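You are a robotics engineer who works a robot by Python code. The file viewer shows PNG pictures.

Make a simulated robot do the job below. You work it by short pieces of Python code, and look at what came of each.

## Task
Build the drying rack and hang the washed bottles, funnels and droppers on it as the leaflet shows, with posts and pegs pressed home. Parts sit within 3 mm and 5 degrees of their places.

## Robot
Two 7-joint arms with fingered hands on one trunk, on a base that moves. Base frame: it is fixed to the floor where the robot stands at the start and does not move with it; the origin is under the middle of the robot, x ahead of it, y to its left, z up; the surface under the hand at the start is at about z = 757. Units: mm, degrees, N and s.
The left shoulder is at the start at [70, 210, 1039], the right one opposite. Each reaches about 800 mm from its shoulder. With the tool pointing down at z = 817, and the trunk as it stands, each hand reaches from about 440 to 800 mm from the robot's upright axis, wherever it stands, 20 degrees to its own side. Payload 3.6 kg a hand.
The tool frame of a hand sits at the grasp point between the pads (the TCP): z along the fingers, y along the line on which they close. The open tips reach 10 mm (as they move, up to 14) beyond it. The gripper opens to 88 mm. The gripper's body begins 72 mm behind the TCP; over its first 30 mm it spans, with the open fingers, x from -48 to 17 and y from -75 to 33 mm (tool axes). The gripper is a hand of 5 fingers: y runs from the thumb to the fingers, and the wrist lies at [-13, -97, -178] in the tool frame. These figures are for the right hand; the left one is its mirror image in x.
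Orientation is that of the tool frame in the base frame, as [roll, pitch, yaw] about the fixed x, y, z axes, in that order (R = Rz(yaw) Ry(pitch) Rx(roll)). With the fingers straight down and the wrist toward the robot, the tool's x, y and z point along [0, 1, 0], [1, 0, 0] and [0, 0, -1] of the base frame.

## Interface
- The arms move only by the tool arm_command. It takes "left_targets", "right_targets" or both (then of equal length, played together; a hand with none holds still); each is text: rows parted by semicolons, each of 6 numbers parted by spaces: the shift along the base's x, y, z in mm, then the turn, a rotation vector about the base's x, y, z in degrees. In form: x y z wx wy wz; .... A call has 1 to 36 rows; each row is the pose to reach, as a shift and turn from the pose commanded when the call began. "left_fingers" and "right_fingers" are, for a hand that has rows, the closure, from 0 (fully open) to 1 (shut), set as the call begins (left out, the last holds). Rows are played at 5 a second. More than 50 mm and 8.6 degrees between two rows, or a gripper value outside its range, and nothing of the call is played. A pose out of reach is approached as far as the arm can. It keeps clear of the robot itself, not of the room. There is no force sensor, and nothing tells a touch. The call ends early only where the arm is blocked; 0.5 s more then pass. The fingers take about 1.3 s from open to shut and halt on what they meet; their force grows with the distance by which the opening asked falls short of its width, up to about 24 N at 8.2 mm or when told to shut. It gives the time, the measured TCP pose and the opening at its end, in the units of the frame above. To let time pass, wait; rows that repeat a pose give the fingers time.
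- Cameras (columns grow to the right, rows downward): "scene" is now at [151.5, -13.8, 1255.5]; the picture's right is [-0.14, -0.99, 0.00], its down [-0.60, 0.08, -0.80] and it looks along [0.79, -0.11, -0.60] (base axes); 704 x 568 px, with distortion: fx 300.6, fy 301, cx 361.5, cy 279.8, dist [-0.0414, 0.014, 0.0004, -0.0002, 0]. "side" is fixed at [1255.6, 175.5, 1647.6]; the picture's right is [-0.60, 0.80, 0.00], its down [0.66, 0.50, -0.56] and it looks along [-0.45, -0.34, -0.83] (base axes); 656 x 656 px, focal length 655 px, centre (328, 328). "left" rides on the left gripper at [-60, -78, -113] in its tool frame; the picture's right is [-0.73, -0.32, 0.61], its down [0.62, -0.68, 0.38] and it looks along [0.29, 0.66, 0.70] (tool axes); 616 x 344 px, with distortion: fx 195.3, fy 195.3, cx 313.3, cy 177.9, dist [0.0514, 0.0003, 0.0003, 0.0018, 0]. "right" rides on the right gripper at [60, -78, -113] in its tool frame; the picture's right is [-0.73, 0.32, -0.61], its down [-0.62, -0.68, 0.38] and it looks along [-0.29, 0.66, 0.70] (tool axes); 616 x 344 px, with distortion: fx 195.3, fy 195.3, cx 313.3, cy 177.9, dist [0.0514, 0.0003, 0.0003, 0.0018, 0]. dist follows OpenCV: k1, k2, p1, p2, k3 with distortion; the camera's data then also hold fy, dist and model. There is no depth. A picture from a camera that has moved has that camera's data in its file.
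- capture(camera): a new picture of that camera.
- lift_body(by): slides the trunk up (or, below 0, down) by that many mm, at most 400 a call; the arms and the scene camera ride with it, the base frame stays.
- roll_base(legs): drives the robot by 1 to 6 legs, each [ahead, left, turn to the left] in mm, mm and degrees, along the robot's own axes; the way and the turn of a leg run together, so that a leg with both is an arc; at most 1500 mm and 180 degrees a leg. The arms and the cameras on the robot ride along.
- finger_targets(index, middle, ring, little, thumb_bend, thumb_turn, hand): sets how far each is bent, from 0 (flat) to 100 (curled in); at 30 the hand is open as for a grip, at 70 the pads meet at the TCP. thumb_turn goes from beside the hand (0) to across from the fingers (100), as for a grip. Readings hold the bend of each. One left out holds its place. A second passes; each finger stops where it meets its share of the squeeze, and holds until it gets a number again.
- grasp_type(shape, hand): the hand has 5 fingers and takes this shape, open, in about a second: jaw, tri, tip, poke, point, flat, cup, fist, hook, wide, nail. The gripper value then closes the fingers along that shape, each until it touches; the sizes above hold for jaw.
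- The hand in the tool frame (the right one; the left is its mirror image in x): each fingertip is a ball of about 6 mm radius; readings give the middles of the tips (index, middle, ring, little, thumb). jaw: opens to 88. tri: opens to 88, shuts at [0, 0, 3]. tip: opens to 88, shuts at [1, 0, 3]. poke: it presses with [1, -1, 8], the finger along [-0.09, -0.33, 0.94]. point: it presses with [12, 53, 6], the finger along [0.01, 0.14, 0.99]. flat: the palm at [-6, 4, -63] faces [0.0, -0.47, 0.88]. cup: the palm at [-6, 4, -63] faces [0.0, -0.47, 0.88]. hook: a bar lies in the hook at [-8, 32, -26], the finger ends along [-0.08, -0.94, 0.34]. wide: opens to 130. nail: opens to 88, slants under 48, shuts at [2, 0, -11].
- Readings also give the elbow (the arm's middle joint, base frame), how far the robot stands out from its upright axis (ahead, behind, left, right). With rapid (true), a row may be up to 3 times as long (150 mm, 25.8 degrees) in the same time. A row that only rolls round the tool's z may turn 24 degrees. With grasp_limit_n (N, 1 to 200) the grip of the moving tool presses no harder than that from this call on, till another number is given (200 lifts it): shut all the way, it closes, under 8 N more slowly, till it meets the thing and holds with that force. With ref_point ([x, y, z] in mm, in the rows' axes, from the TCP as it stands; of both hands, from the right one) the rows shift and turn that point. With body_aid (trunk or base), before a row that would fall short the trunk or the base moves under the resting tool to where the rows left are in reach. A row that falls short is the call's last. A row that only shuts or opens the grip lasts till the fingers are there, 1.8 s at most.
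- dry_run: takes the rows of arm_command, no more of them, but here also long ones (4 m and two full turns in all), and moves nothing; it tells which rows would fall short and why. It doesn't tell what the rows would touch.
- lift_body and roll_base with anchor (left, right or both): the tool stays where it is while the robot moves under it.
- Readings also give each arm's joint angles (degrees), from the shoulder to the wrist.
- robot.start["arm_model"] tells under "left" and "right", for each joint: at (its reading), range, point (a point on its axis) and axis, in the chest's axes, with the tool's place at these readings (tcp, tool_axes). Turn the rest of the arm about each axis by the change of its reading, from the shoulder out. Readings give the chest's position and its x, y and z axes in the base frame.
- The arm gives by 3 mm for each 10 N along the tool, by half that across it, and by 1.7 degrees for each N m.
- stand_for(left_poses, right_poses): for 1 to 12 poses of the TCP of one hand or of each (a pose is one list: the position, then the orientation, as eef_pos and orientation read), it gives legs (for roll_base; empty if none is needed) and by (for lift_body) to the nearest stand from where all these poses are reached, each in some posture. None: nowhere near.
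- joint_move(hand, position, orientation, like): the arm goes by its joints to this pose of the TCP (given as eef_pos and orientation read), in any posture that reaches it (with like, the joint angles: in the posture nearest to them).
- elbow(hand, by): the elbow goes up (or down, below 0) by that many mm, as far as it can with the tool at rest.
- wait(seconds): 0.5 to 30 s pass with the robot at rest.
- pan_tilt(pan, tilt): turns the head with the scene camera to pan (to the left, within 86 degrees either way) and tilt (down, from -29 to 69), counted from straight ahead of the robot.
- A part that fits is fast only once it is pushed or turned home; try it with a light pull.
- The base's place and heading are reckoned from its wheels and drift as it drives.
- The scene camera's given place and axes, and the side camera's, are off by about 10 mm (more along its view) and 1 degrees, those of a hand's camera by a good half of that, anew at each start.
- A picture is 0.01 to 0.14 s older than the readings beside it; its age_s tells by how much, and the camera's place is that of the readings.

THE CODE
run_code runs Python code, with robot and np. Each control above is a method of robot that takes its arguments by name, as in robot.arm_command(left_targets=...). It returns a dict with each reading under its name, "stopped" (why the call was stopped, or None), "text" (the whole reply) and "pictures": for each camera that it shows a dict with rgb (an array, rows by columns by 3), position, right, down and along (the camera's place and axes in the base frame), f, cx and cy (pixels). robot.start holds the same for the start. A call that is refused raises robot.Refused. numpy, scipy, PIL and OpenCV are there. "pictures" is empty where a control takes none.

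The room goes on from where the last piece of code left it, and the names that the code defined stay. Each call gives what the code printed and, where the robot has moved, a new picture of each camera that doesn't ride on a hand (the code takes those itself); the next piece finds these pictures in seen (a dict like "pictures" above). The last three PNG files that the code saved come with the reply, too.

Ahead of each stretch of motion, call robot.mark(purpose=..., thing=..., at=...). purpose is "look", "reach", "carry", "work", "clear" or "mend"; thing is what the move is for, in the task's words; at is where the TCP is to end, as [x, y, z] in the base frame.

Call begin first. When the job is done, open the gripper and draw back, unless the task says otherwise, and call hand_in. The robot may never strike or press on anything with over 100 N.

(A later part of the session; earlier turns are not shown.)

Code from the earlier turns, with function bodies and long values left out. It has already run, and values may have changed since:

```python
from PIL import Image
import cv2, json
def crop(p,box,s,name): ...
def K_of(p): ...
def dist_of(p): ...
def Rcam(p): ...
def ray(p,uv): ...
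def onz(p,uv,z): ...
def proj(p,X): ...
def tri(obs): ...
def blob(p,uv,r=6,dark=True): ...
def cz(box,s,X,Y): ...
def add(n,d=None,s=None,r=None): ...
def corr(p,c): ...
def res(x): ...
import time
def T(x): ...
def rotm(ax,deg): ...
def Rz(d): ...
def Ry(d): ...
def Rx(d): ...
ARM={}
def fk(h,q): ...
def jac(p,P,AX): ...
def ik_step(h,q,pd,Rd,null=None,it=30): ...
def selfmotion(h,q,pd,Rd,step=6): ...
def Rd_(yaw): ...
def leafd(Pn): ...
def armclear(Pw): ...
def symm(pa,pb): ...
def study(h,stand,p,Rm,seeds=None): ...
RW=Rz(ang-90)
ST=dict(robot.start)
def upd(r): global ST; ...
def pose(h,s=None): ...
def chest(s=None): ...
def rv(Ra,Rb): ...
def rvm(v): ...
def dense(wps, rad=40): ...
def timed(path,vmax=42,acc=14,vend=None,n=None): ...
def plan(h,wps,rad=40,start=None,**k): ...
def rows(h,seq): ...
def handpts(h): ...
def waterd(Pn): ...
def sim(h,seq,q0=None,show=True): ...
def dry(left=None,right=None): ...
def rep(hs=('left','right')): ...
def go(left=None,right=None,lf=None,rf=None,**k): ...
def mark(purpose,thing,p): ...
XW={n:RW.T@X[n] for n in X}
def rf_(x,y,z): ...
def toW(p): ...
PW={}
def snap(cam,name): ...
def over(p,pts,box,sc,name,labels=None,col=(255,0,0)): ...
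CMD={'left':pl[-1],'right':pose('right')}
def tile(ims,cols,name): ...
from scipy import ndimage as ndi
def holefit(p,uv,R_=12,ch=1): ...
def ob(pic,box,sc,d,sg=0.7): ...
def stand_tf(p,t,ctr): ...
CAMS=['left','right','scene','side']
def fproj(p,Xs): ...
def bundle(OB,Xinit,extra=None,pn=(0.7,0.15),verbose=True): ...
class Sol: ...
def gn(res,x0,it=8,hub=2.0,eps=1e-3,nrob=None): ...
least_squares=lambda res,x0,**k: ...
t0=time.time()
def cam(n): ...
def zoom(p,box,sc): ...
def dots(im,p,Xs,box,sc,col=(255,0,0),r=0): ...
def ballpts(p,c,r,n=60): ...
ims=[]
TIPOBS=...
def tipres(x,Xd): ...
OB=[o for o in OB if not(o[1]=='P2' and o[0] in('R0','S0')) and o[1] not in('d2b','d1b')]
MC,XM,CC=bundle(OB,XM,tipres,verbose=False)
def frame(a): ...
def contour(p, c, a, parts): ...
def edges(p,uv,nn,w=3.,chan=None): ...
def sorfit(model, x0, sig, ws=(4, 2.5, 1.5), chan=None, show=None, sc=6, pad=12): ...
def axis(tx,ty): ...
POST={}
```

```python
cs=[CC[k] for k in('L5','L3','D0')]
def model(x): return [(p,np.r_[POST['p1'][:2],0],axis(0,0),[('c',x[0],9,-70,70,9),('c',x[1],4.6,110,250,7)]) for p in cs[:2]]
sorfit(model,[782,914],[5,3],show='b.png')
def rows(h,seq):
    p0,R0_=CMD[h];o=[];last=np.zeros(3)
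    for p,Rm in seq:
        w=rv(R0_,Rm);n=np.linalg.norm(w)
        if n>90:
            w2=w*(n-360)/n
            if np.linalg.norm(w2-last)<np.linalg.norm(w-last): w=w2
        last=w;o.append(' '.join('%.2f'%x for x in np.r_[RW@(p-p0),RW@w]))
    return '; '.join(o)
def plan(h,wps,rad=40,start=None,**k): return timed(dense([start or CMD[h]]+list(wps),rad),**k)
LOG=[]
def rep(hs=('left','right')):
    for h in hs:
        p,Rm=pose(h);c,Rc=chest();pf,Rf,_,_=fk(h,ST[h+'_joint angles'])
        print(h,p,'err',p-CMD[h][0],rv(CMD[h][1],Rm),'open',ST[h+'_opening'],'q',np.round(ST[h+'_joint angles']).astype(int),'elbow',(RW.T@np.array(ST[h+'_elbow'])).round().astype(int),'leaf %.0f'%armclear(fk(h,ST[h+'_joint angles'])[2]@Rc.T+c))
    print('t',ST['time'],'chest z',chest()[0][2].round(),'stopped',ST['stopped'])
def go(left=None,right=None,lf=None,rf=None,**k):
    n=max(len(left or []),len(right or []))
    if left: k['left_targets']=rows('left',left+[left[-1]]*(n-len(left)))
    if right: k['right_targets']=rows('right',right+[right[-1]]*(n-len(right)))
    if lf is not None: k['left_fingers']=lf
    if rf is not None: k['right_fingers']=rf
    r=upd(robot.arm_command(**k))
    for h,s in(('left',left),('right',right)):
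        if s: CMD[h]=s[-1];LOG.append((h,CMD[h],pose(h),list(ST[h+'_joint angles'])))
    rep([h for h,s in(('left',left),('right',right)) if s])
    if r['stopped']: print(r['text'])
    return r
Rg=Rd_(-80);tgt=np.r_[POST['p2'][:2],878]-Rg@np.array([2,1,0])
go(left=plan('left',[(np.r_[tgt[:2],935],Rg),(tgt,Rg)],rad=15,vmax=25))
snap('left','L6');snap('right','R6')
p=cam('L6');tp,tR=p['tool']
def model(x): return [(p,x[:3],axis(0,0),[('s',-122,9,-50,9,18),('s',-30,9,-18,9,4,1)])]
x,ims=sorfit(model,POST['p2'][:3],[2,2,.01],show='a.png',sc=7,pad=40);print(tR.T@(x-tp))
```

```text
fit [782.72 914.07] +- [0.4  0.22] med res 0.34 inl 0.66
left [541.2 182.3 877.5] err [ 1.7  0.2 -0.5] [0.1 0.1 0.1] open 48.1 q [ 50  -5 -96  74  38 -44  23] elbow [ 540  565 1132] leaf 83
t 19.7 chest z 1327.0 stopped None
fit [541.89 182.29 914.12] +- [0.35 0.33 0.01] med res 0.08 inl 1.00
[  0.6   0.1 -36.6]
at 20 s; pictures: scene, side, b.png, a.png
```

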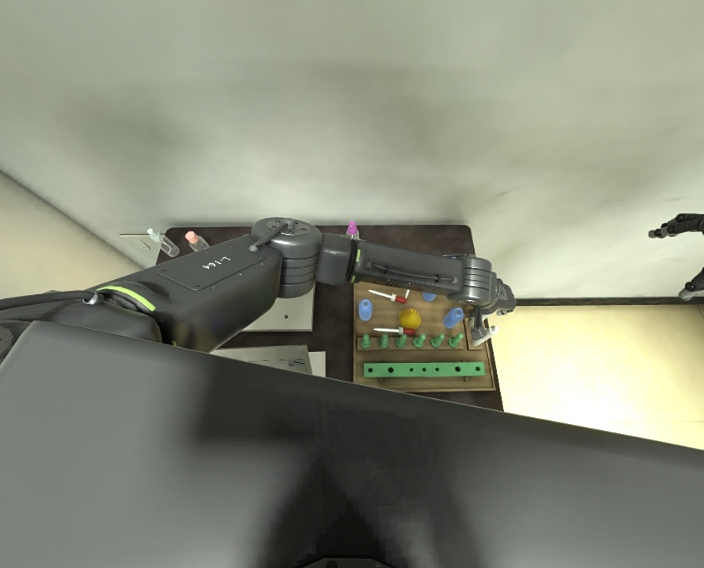

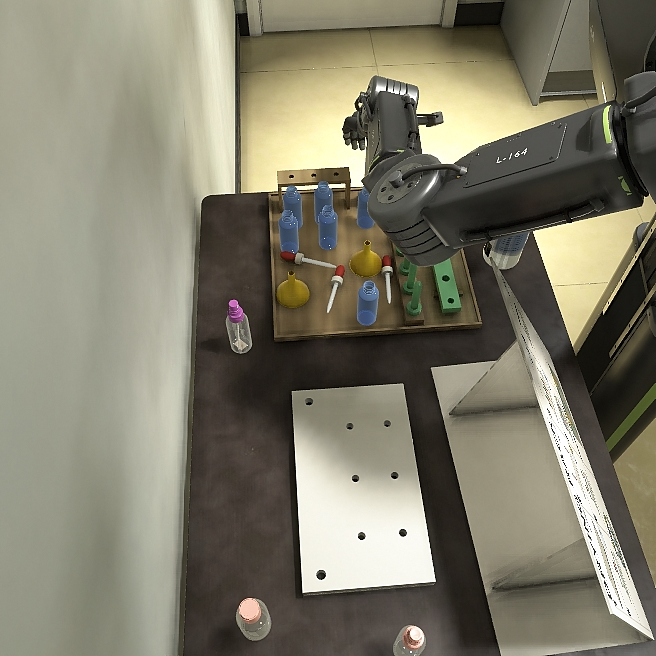

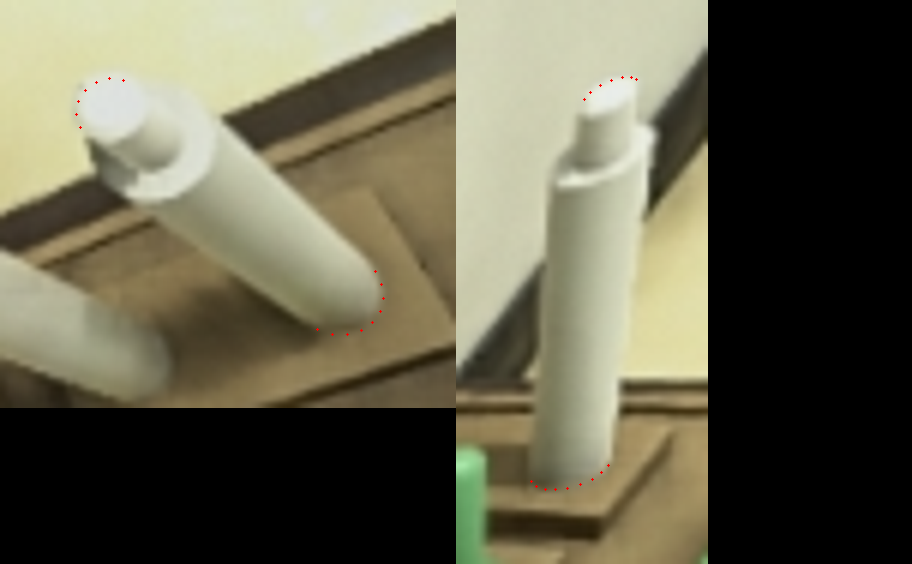

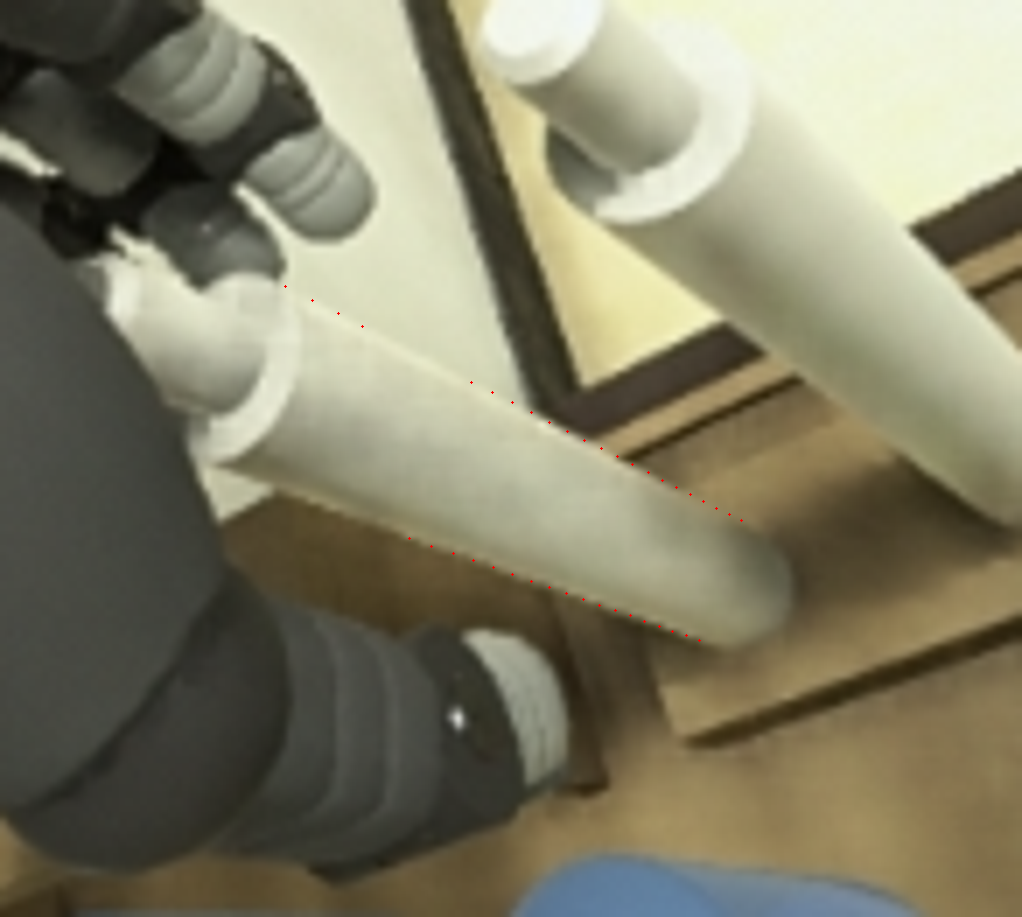

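```python
ARM['left']['lo'][1]=-5.5;ARM['right']['lo'][1]=-5.5
def armclear(Pw):
    s=np.linspace(0,1,12)[:,None]
    return min((leafd(Pw[3]*(1-s)+Pw[5]*s)-55).min(),leafd(Pw[5])[0]-65,(leafd(Pw[1]*(1-s)+Pw[3]*s)-62).min(),leafd(Pw[3])[0]-76)
# leaflet corners in the present frame
print(tri([(CC['S3'],cz((130,330),4,552,342)),(CC['S4'],cz((185,240),4.5,551,474)),(CC['L3'],(365.5,219.3)),(CC['D0'],(491,258)),(CC['S0'],cz((165,160),6,852,308))]))
print(tri([(CC['S0'],cz((165,160),6,202,60)),(CC['L1'],(304,128.5))]), onz(CC['S4'],[cz((185,240),4.5,100,493)],1025))
print(tri([(CC['S0'],cz((310,250),6,217,552)),(CC['D0'],(522,190)),(CC['S3'],cz((130,330),4,1074,545))]))
c,Rc=chest();hd=np.degrees(np.arctan2(Rc[1,0],Rc[0,0]));print(c,hd)
for z in(1327,1390):
    print(z)
    for nm,p,yaw in [('p2',(541,181,878),-80),('p1',(497,181,878),-80),('p1',(497,181,878),-40),('k1',(496,235,838),-80),('k1',(496,235,838),-30),('k3',(495,320,838),-80),('k6',(494,445,838),-80),('k6',(494,445,838),-120),('rail',(432,310,787),-179),('G1',(560,645,838),-90),('G3',(559,805,838),-90)]:
        o=study('left',(c[0],c[1],hd,z),p,Rd_(yaw),seeds=[[50,10,-90,70,40,-40,20],[60,40,-90,70,110,-50,-100],[50,0,-100,60,110,-60,-120]])
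        print(nm,yaw,None if o is None else ([(int(a),int(b[2]),int(q[1])) for a,b,q in o[::max(1,len(o)//6)]],int(o[0][2][3])))
```

```text
(array([ 437.5,  542.6, 1023.8]), [1.005034639110406, 0.8778589265417336, 0.5261698616160219, 2.7960376424444124, 0.7738652513599901])
(array([ 413.3,  953.8, 1027.3]), [1.1165666962557574, 1.116566696255938]) [[ 429.6  702.4 1025. ]]
(array([319.9, 325.4, 922. ]), [0.14353559008485925, 1.0790094452038528, 0.9435642646536705])
[ 217.8  465.6 1326.8] -10.54671155486297
1327
p2 -80 ([(66, 1126, -5), (41, 1108, -5)], 73)
p1 -80 ([(49, 1113, -5), (22, 1095, -5), (3, 1083, -5)], 79)
p1 -40 None
k1 -80 ([(91, 1169, -3), (79, 1150, -1), (65, 1131, 0), (49, 1112, 2), (32, 1094, 3), (7, 1077, 3), (-19, 1062, 3), (-44, 1049, 2), (-56, 1040, 0), (-40, 1033, -1), (-23, 1029, -4)], 84)
k1 -30 ([(-1, 1079, -5), (-26, 1064, -4), (-46, 1051, -4), (-45, 1042, -5)], 81)
k3 -80 ([(67, 1244, -5), (59, 1198, 5), (41, 1146, 14), (15, 1094, 19), (-42, 1050, 18), (-54, 1023, 10), (-16, 1022, -3)], 100)
k6 -80 ([(-11, 1222, 23), (-11, 1186, 33), (-11, 1150, 39), (-11, 1115, 42), (-21, 1081, 39), (-47, 1051, 30), (-51, 1033, 15), (-50, 1037, -4)], 114)
k6 -120 ([(52, 1255, 16), (52, 1252, 17), (52, 1247, 18), (52, 1218, 26), (52, 1166, 35), (43, 1116, 37), (-25, 1072, 33), (-47, 1036, 22)], 104)
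rail -179 None
G1 -90 ([(76, 1265, 60), (76, 1257, 63), (75, 1241, 67), (66, 1220, 69), (51, 1195, 67), (28, 1162, 61), (-6, 1113, 47), (-34, 1061, 27)], 105)
G3 -90 ([(73, 1277, 78), (67, 1267, 80), (62, 1257, 80), (56, 1245, 78), (44, 1223, 73), (20, 1178, 60), (-11, 1117, 43)], 89)
1390
p2 -80 None
p1 -80 None
p1 -40 None
k1 -80 ([(83, 1184, -4), (72, 1170, -2), (59, 1156, -1), (45, 1143, 0), (32, 1130, 0), (20, 1119, 0), (8, 1110, 0), (2, 1102, -2), (1, 1097, -4)], 69)
k1 -30 None
k3 -80 ([(65, 1241, -2), (52, 1203, 6), (33, 1164, 13), (9, 1127, 15), (-19, 1097, 13), (-25, 1082, 4)], 86)
k6 -80 ([(-11, 1247, 17), (-11, 1218, 27), (-11, 1192, 33), (-11, 1166, 36), (-11, 1140, 36), (-25, 1115, 30), (-39, 1096, 19), (-44, 1093, 2)], 100)
k6 -120 ([(52, 1261, 15), (52, 1257, 16), (52, 1247, 20), (52, 1210, 28), (52, 1168, 32), (27, 1129, 30), (-9, 1098, 21), (-28, 1083, 6)], 90)
rail -179 None
G1 -90 ([(76, 1291, 48), (76, 1280, 53), (76, 1271, 56), (76, 1256, 59), (63, 1229, 60), (37, 1190, 53), (0, 1135, 34)], 91)
G3 -90 ([(79, 1299, 61), (78, 1290, 67), (73, 1279, 69), (65, 1265, 69), (56, 1247, 66), (40, 1218, 58), (18, 1175, 45)], 74)
at 20 s; pictures: none, as the robot has not moved
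```

```python
def dryw(h,wps):
    seq=[(np.array(p,float),Rm) for p,Rm in wps]
    t=robot.dry_run(**{h+'_targets':rows(h,seq)})['text'];print(h,seq[-1][0],' | '.join(l for l in t.split('\n') if 'fingertips' not in l))
dryw('left',[((540,181,950),Rd_(-80)),((497,181,950),Rd_(-80)),((497,181,878),Rd_(-80))])
dryw('left',[((540,181,950),Rd_(-80)),((520,330,950),Rd_(-130)),((432,310,900),Rd_(-180)),((432,310,787),Rd_(-180))])
dryw('left',[((540,181,950),Rd_(-80)),((520,330,950),Rd_(-130)),((432,310,900),Rx(-15)@Rd_(-180)),((432,310,787),Rx(-15)@Rd_(-180))])
dryw('left',[((540,181,950),Rd_(-80)),((520,330,950),Rd_(-130)),((432,340,900),Rd_(-180)),((432,340,787),Rd_(-180))])
dryw('left',[((540,181,950),Rd_(-80)),((660,500,980),Rd_(-80)),((670,850,920),Rd_(-80)),((670,850,875),Rd_(-80))])
```

```text
left [497. 181. 878.] every row is in reach
left [432. 310. 787.] every row is in reach
left [432. 310. 787.] every row is in reach
left [432. 340. 787.] every row is in reach
left [670. 850. 875.] every row is in reach
at 20 s; pictures: scene, side
```

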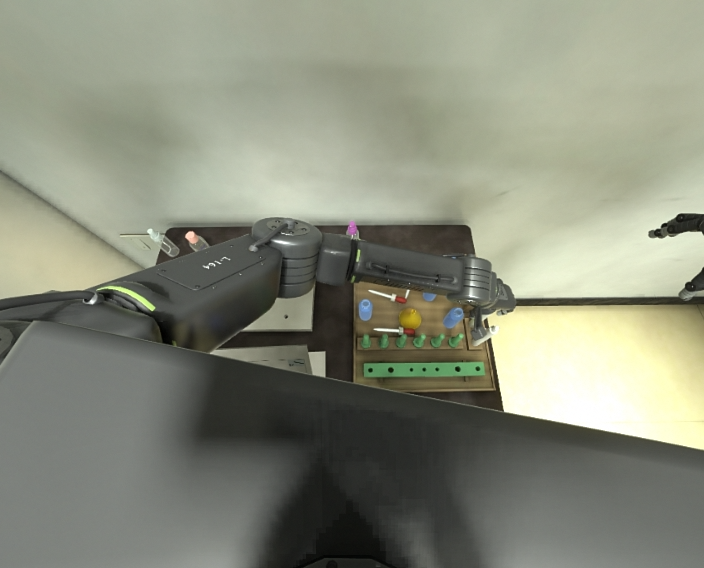

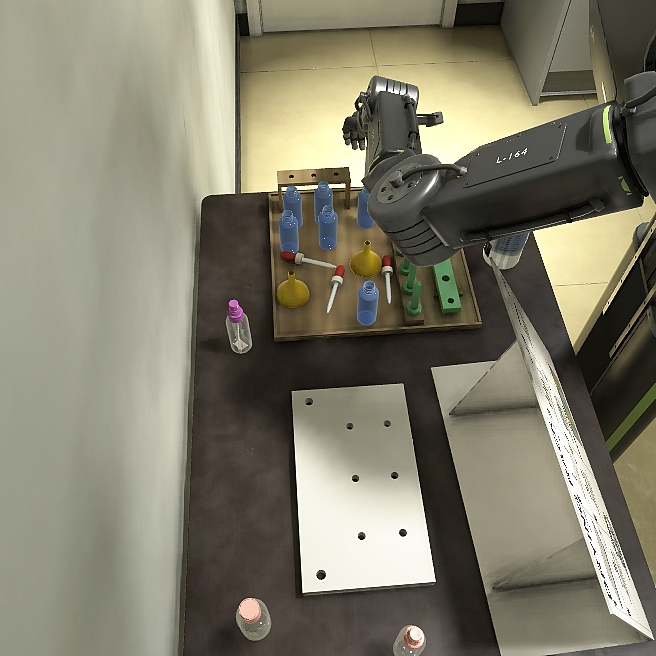

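```python
ARM['left']['lo'][1]=-20;ARM['right']['lo'][1]=-20
def hold(h,n=1): return [CMD[h]]*n
go(left=hold('left'),lf=1.0)
print(ST['left_fingertips'],ST['left_bend'])
snap('left','L7');snap('right','R7');p=cam('L7');tp,tR=p['tool']
def model(x): return [(p,x[:3],axis(x[3],x[4]),[('s',-122,9,-60,9,18),('s',-30,9,-18,9,4,1)])]
x,ims=sorfit(model,np.r_[541.9,182.3,914.1,0,0],[2,2,.01,2,2],show='a.png',sc=7,pad=40);print(tR.T@(x[:3]-tp))
crop(PW['R7'],(0,60,250,270),4,'b.png')
```

```text
left [541.5 182.  877.5] err [ 2.  -0.1 -0.5] [0.  0.  0.2] open 6.1 q [ 50  -5 -96  74  38 -44  23] elbow [ 540  565 1132] leaf 72
t 21.7 chest z 1327.0 stopped None
[[-7.5, -1.3, 1.7], [9.9, 13.9, 4.6], [22.4, 0.7, 0.1], [36.2, 2.9, -10.2], [0.2, -7.4, 1.4]] [72.0, 61.0, 71.0, 71.0, 65.0, 100.0]
fit [546.11 182.77 914.1    1.93   0.21] +- [1.02 0.92 0.01 0.69 0.6 ] med res 0.16 inl 0.90
[  4.7   0.1 -36.6]
at 22 s; pictures: scene, side, a.png, b.png
```

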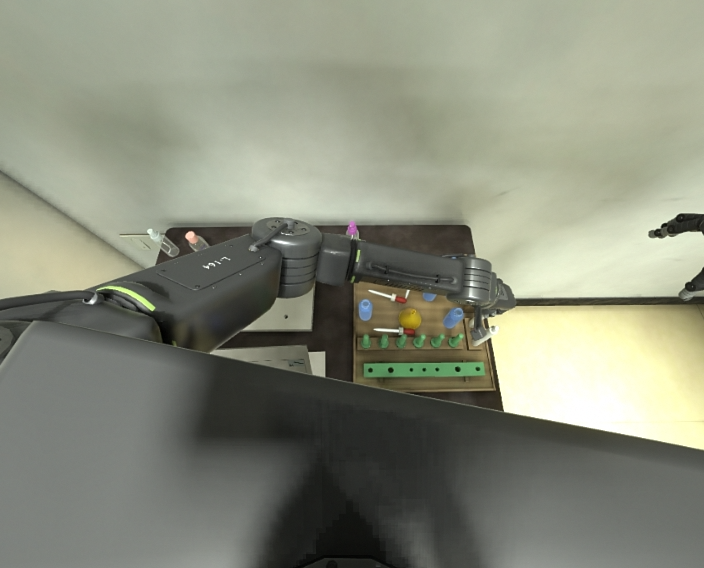

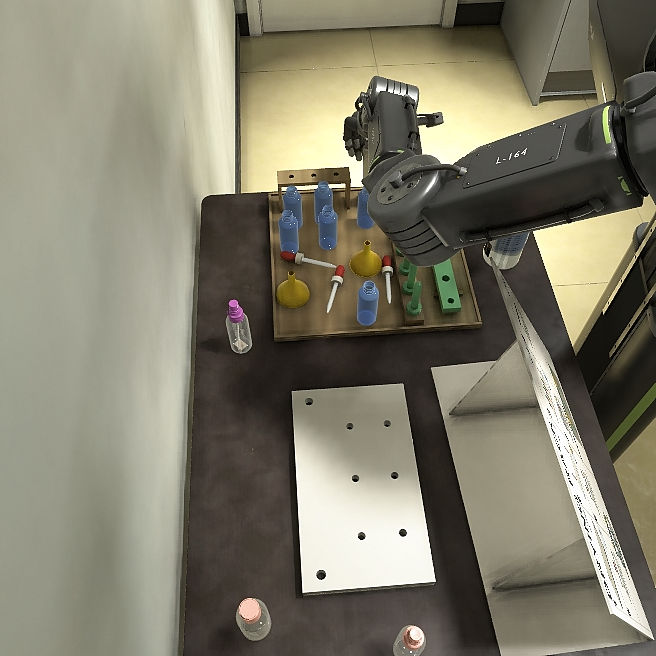

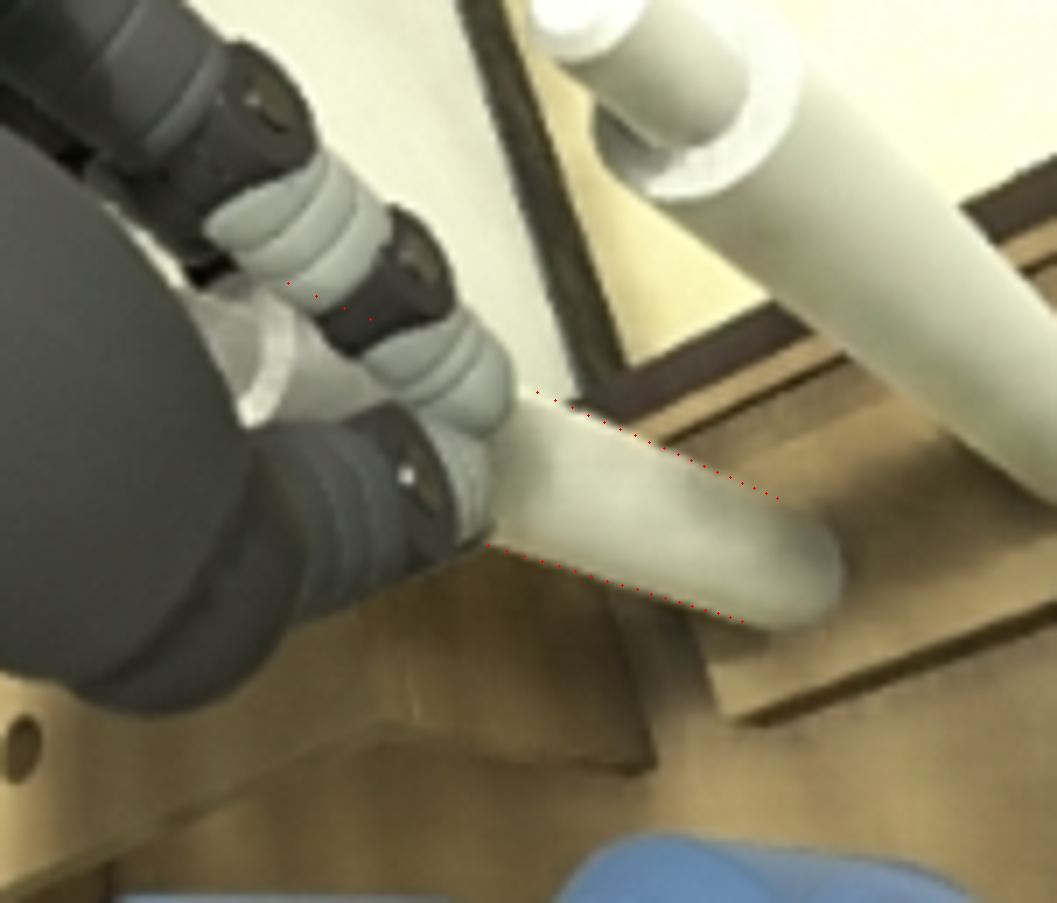

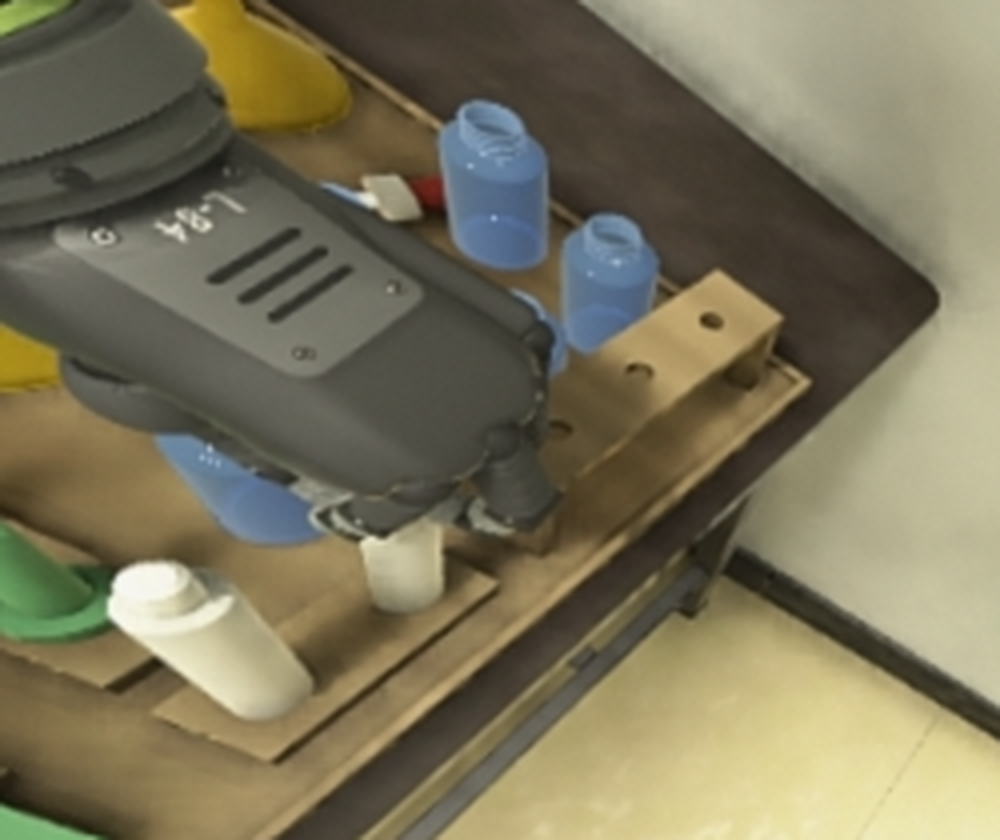

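```python
p=cam('L7');pr=cam('R7');tp,tR=p['tool']
def model(x): return [(p,x[:3],axis(x[3],x[4]),[('s',10,9,70,9,14),('c',0,9,-60,60,6),('c',119,9,-40,30,5)]),(pr,x[:3],axis(x[3],x[4]),[('s',10,9,50,9,8),('c',0,9,-60,60,6)])]
x,ims=sorfit(model,np.r_[541.9,182.3,782.5,3,0],[1,1,.5,4,4],show='a.png',sc=7,pad=20)
a=axis(x[3],x[4]);print(tR.T@(x[:3]+a*(tp[2]-3-x[2])-tp))
print(ST['text'])
```

```text
fit [541.41 182.45 783.29   2.57  -0.2 ] +- [0.11 0.12 0.24 0.14 0.16] med res 0.15 inl 0.93
[4.  0.6 3. ]
time: 21.7
left_eef_pos: [491.0, -292.0, 877.5]
left_orientation: [-180.0, 0.0, -39.1]
left_opening: 6.1
left_shape: jaw
left_bend: [72.0, 61.0, 71.0, 71.0, 65.0, 100.0]
left_fingertips: [[-7.5, -1.3, 1.7], [9.9, 13.9, 4.6], [22.4, 0.7, 0.1], [36.2, 2.9, -10.2], [0.2, -7.4, 1.4]]
left_joint angles: [50.0, -5.3, -95.7, 74.0, 37.5, -43.8, 22.9]
left_elbow: [781.0, -41.4, 1132.2]
right_eef_pos: [351.4, -406.5, 1122.9]
right_orientation: [179.7, -0.1, 40.1]
right_opening: 87.5
right_shape: jaw
right_bend: [30.0, 30.0, 30.0, 30.0, 30.0, 97.0]
right_fingertips: [[4.9, 49.5, 1.5], [-8.7, 50.2, 2.8], [-22.6, 50.4, -0.1], [-37.1, 47.5, -16.3], [0.5, -49.3, -0.1]]
right_joint angles: [107.9, 104.8, -110.0, 126.8, 75.2, -54.2, 15.8]
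right_elbow: [62.4, -137.3, 1302.7]
left joints allow a turn about the tool's z of: [50.0, -40.0]
trunk travel left (down, up): [-862.0, 78.0]
robot x, y, heading: [498.9, 141.5, -59.8]
stands out: [465.0, 267.0, 267.0, 581.0]
chest position: [495.0, 138.0, 1326.7]
chest axes: [[0.502, -0.8649, -0.0019], [0.8649, 0.502, 0.0022], [-0.0009, -0.0028, 1.0]]
head pan, tilt: [10.0, 65.9]
at 22 s; pictures: a.png
```

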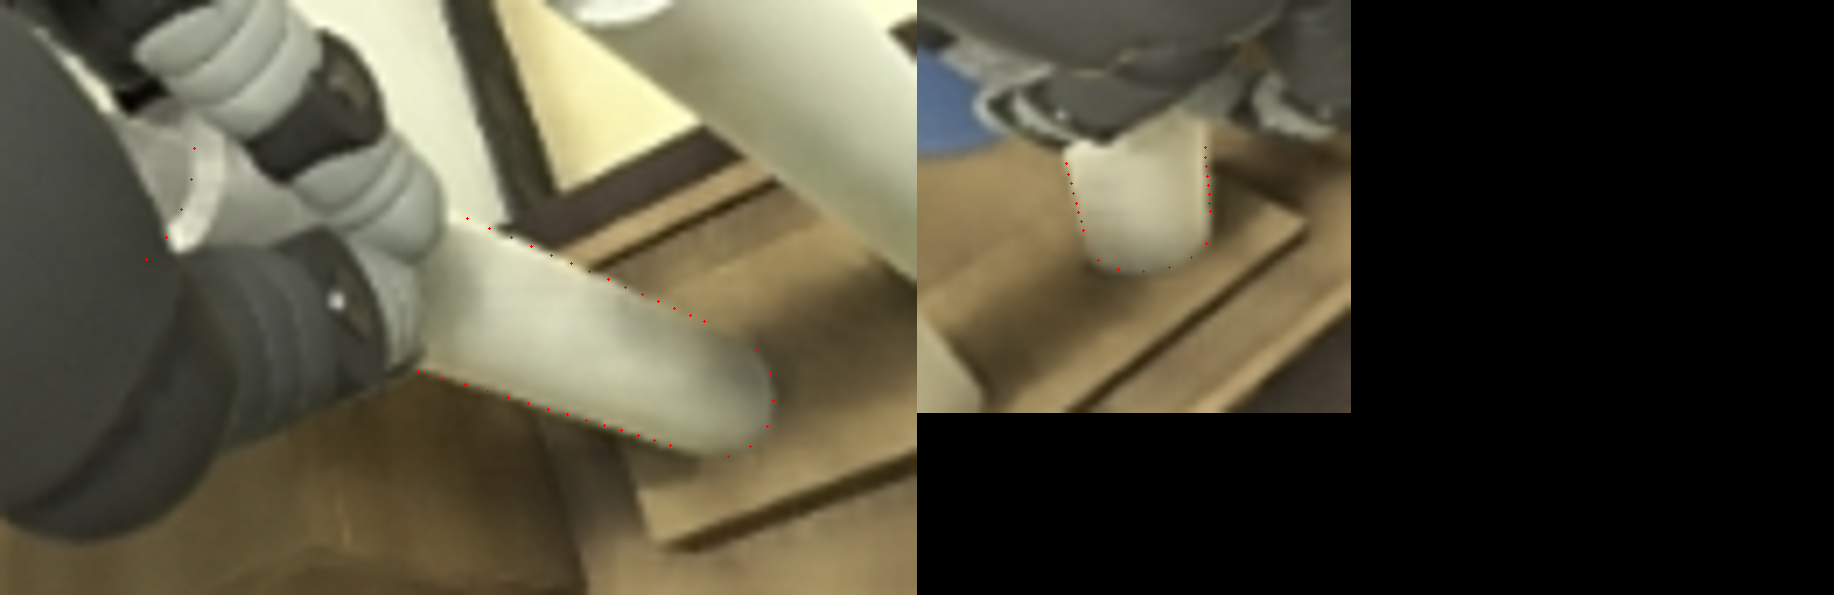

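```python
box=(265,160,385,260);p=cam('L7');im=zoom(p,box,10);tp,tR=p['tool']
for t in p['tips']: dots(im,p,ballpts(p,tp+tR@t,6),box,10,r=1)
Image.fromarray(im).save('a.png')
snap('scene','S7');snap('side','D7');crop(PW['S7'],(460,270,530,350),12,'b.png')
```

```text
at 22 s; pictures: a.png, b.png
```

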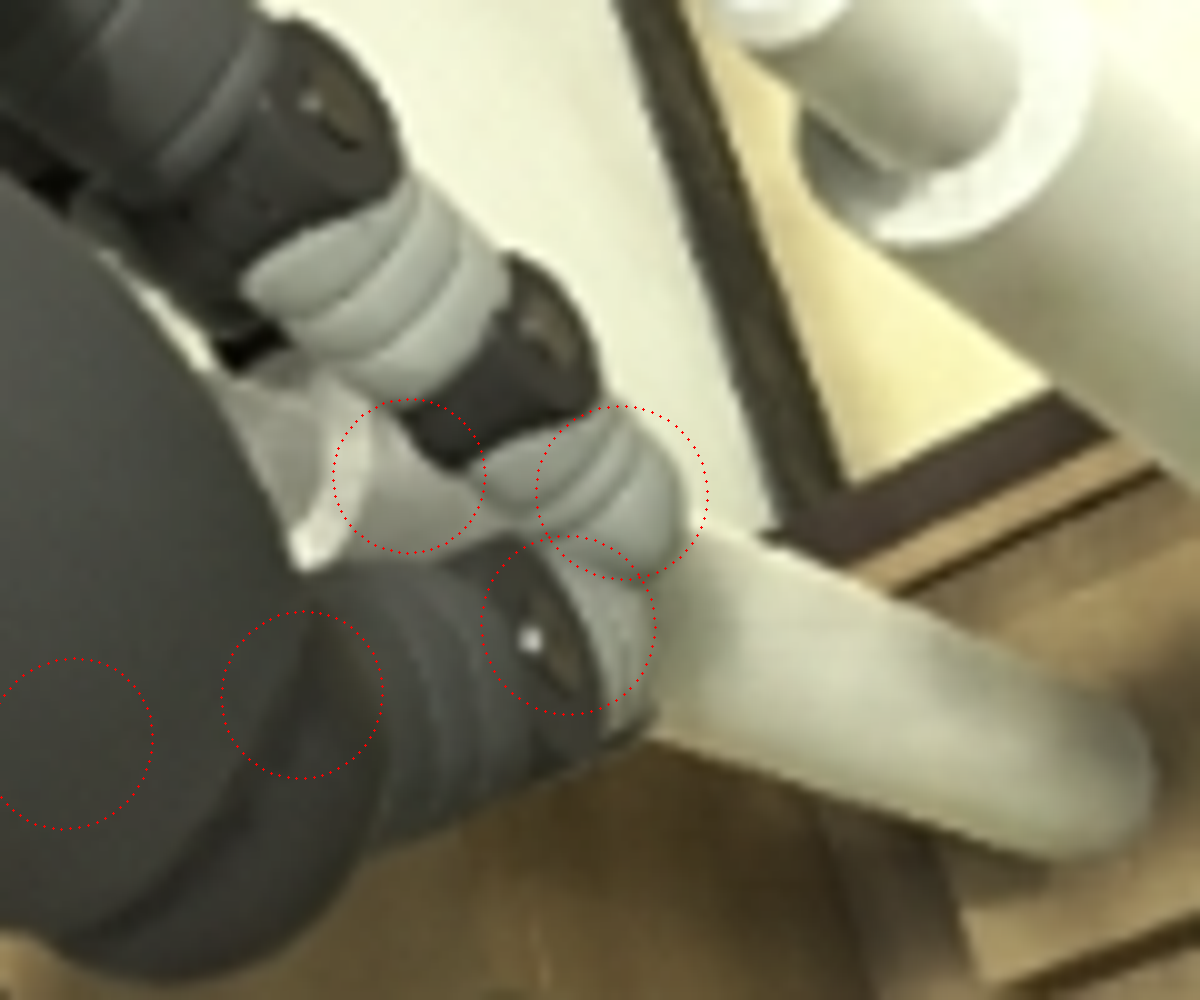

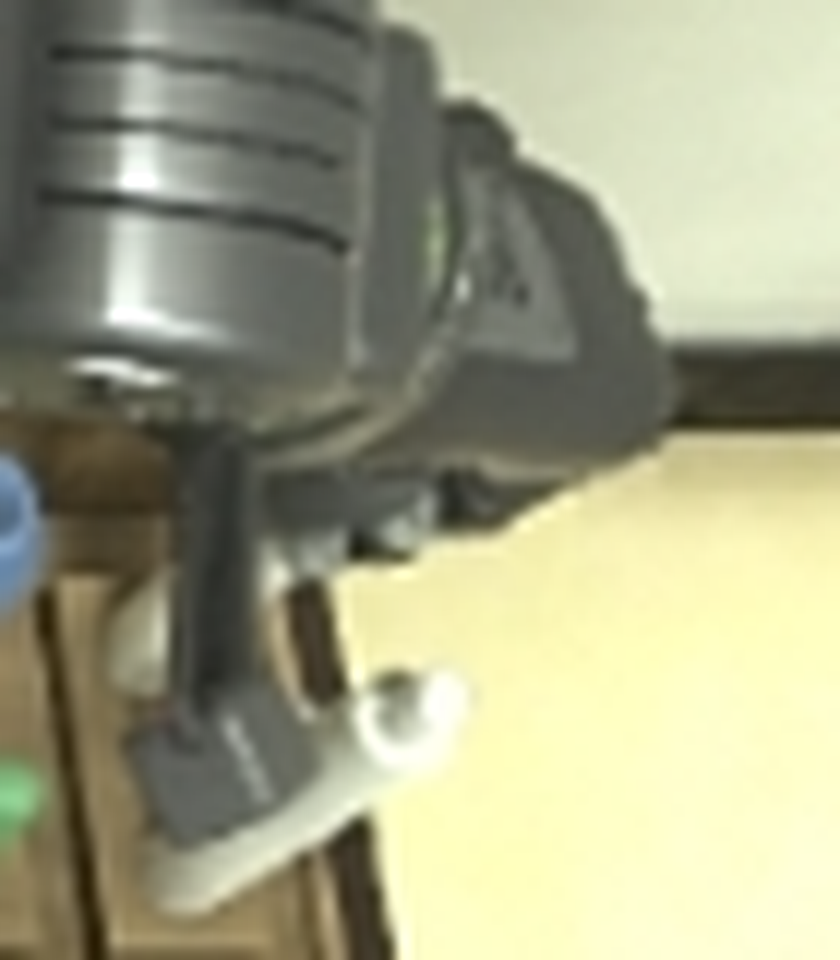

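```python
mark('carry','post',(668,851,878))
p0=CMD['left'][0];p1=p0+[-4.2,0,0]
seq=[(p0+[-2,0,0],Rg),(p1,Rg),(p1+[0,0,3],Rg),(p1+[0,0,9],Rg)]
seq+=plan('left',[(p1+[0,0,60],Rg),(p1+[15,15,112],Rg)],start=seq[-1],vmax=30,rad=25)
go(left=seq)
print(ST['left_fingertips'])
snap('left','L8');snap('right','R8');snap('scene','S8');snap('side','D8')
crop(PW['L8'],(250,140,450,300),6,'a.png');crop(PW['R8'],(0,0,250,220),4,'b.png')
```

```text
left [552.  199.1 988.6] err [ 1.8  2.  -1.4] [0.  0.  0.2] open 0.3 q [ 58   1 -87  93  43 -59  25] elbow [ 577  593 1165] leaf 123
t 24.6 chest z 1326.0 stopped None
[[-3.8, -4.7, 1.6], [10.5, 10.7, 4.5], [23.0, -2.5, 0.8], [36.0, -0.4, -9.9], [0.3, -12.1, 2.5]]
at 25 s; pictures: scene, side, a.png, b.png
```

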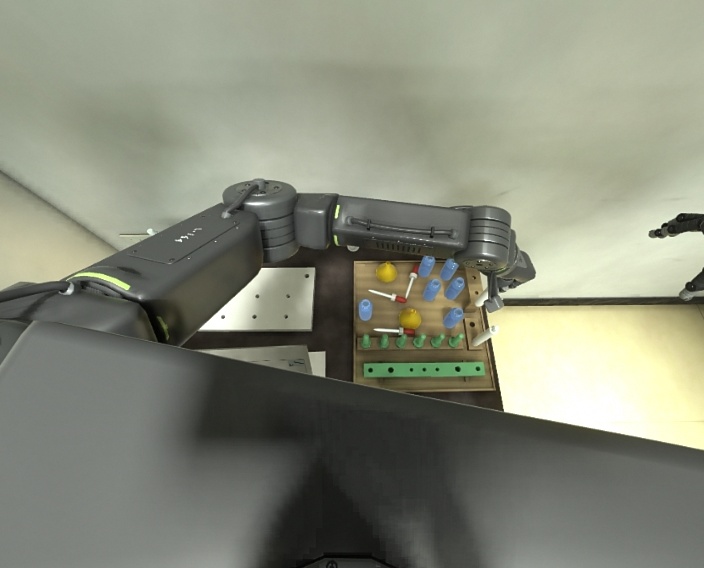

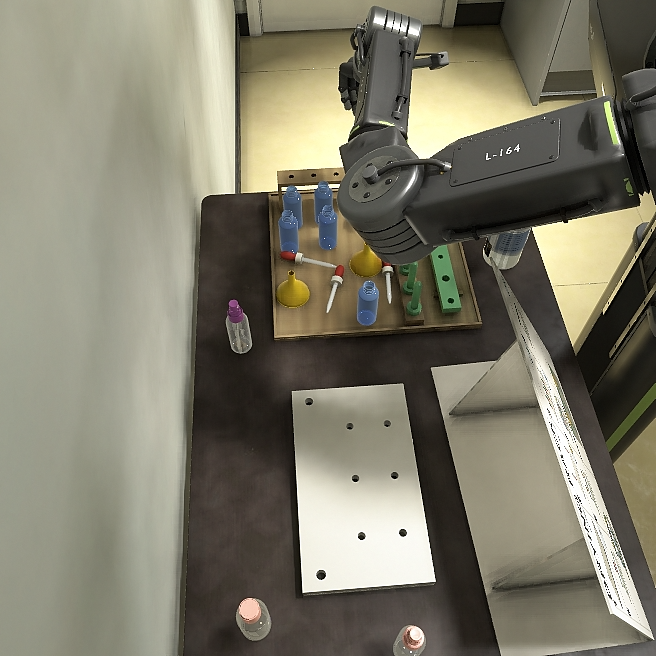

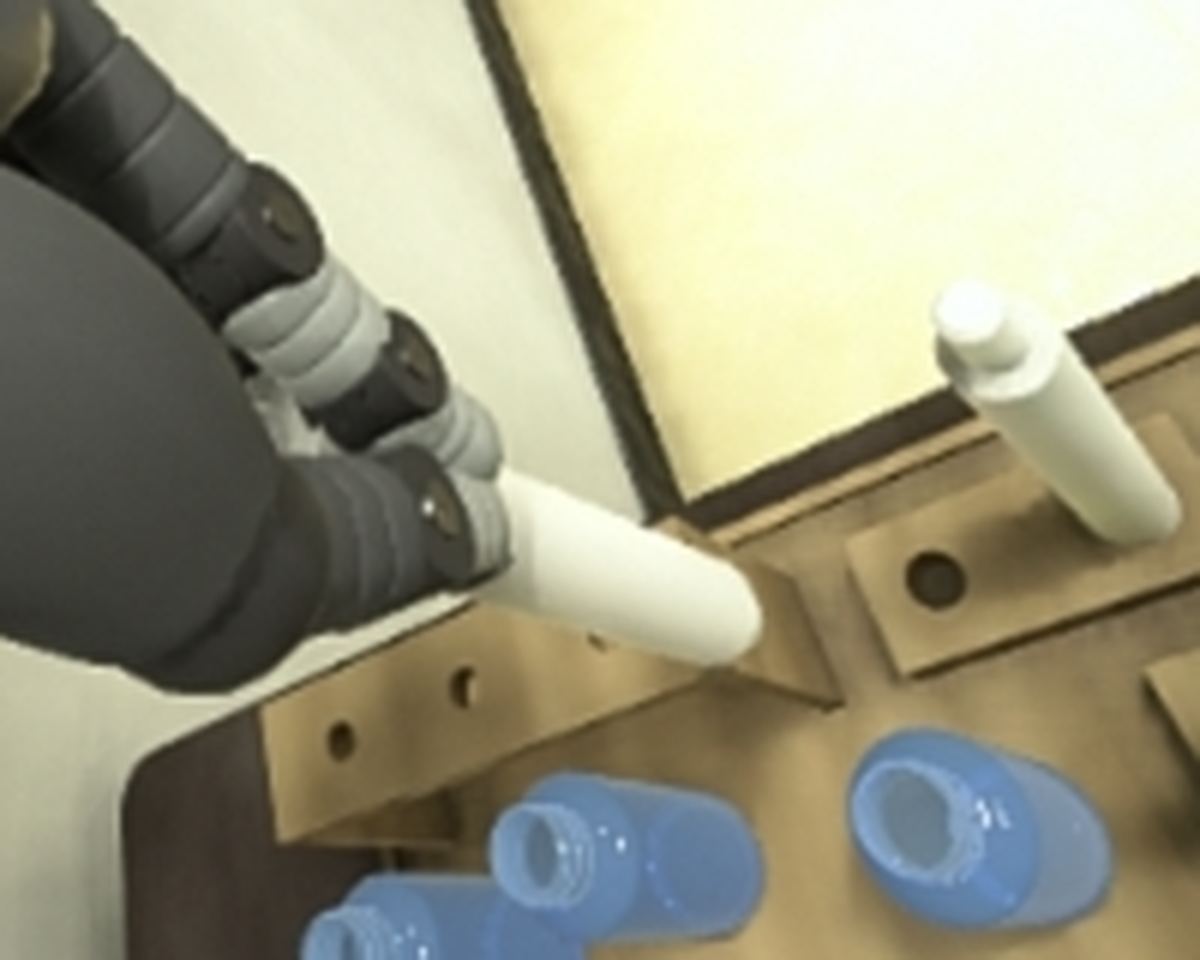

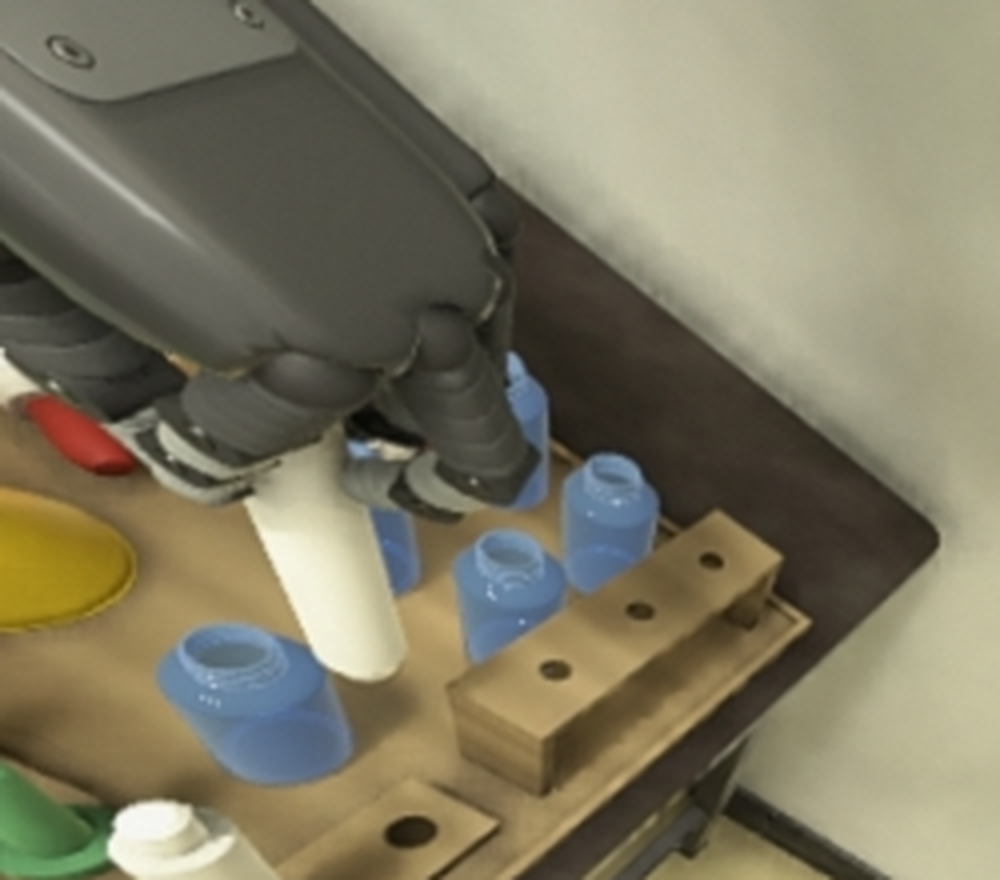

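```python
p=cam('L8');pr=cam('R8');tp,tR=p['tool']
def tool2w(tp,tR,x): return tp+tR@x[:3], tR@np.array([np.tan(np.radians(x[3])),np.tan(np.radians(x[4])),-1])
def model(x):
    c,a=tool2w(tp,tR,x);return [(p,c,a,[('s',5,9,70,9,14),('c',0,9,-70,70,8)]),(pr,c,a,[('s',5,9,60,9,10),('c',0,9,-70,70,8)])]
x,ims=sorfit(model,[9,-2,95,0,0],[5,5,1.5,4,4],ws=(7,4,2.5,1.5),show='a.png',sc=7,pad=20)
print('at tips',x[:2]+np.tan(np.radians(x[3:5]))*(x[2]-2))
def model(x):
    c,a=tool2w(tp,tR,x);return [(p,c,a,[('s',5,9,70,9,14),('c',0,9,-70,70,8)])]
x2,ims=sorfit(model,np.r_[x[:2],95,x[3:]],[5,5,.5,4,4])
print('at tips',x2[:2]+np.tan(np.radians(x2[3:5]))*(x2[2]-2))
```

```text
fit [ 7.17 -1.8  97.81  0.47 -0.83] +- [0.11 0.1  0.36 0.16 0.16] med res 0.16 inl 0.89
at tips [ 8.  -3.2]
fit [ 6.87 -2.67 95.03  1.57  1.33] +- [0.21 0.23 0.49 0.71 0.79] med res 0.19 inl 0.94
at tips [ 9.4 -0.5]
at 25 s; pictures: a.png
```

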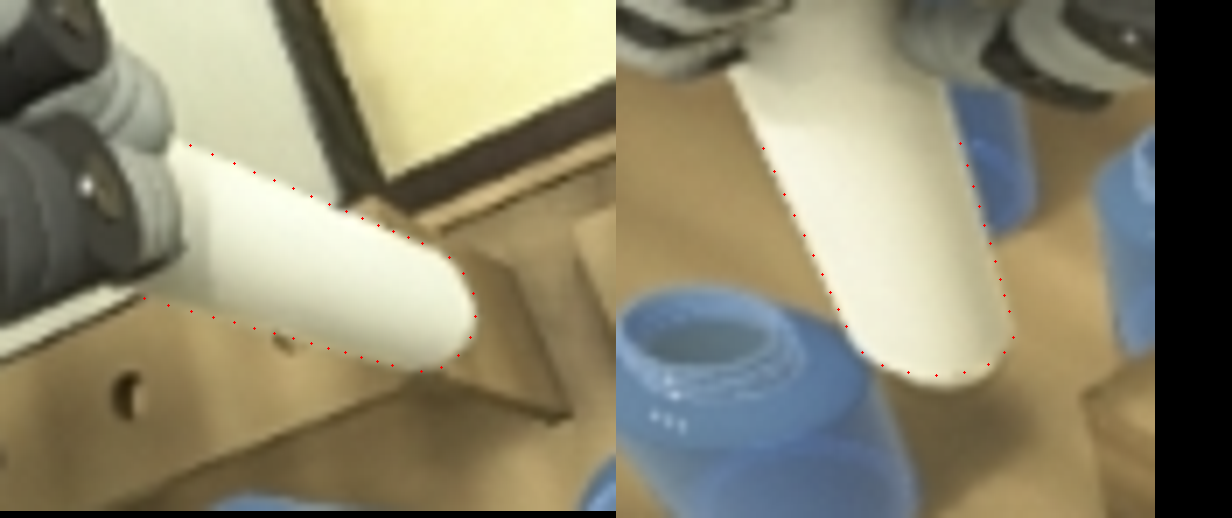

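```python
def model(x):
    c,a=tool2w(tp,tR,x);return [(p,c,a,[('s',8,x[5],70,x[5],14),('c',0,x[5],-70,70,12)]),(pr,c,a,[('s',8,x[5],60,x[5],10),('c',0,x[5],-70,70,12)])]
x,ims=sorfit(model,[7,-1,100,0.5,-1,9],[5,5,10,4,4,.3],ws=(4,2.5,1.5),show='a.png',sc=7,pad=12)
print('at tips',x[:2]+np.tan(np.radians(x[3:5]))*(x[2]-2))
h1,A1=holefit(p,cz((250,140),6,937,580));h2,A2=holefit(pr,cz((0,0),4,411,831))
print(tri([(p,h1),(pr,h2)]))
def model(x): return [(q,x[:3],axis(0,0),[('c',0,x[3],0,345,24)]) for q in(p,pr)]
sorfit(model,[541.5,182,782,6],[3,3,5,2],show='b.png',sc=10,pad=25)
for n,(a_,b_) in dict(s1=((342,739),(711,561)),s2=((464,685),(640,610))).items(): print(n,tri([(p,cz((250,140),6,*a_)),(pr,cz((0,0),4,*b_))]),XM[n])
```

```text
fit [ 7.17 -1.71 98.04  0.46 -0.93  9.03] +- [0.11 0.1  0.34 0.16 0.15 0.04] med res 0.17 inl 0.86
at tips [ 7.9 -3.3]
(array([537.8, 181.9, 781.2]), [2.796973051305728, 2.79697305130574])
fit [541.43 182.03 780.95   6.68] +- [0.12 0.1  0.37 0.07] med res 0.18 inl 1.00
s1 (array([680.5, 183.6, 842.3]), [0.11642355325599475, 0.11642355325575898]) [680.9 183.1 843. ]
s2 (array([640.8, 183.1, 843.1]), [0.10877266779058871, 0.10877266779050641]) [641.1 182.5 843. ]
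at 25 s; pictures: a.png, b.png
```

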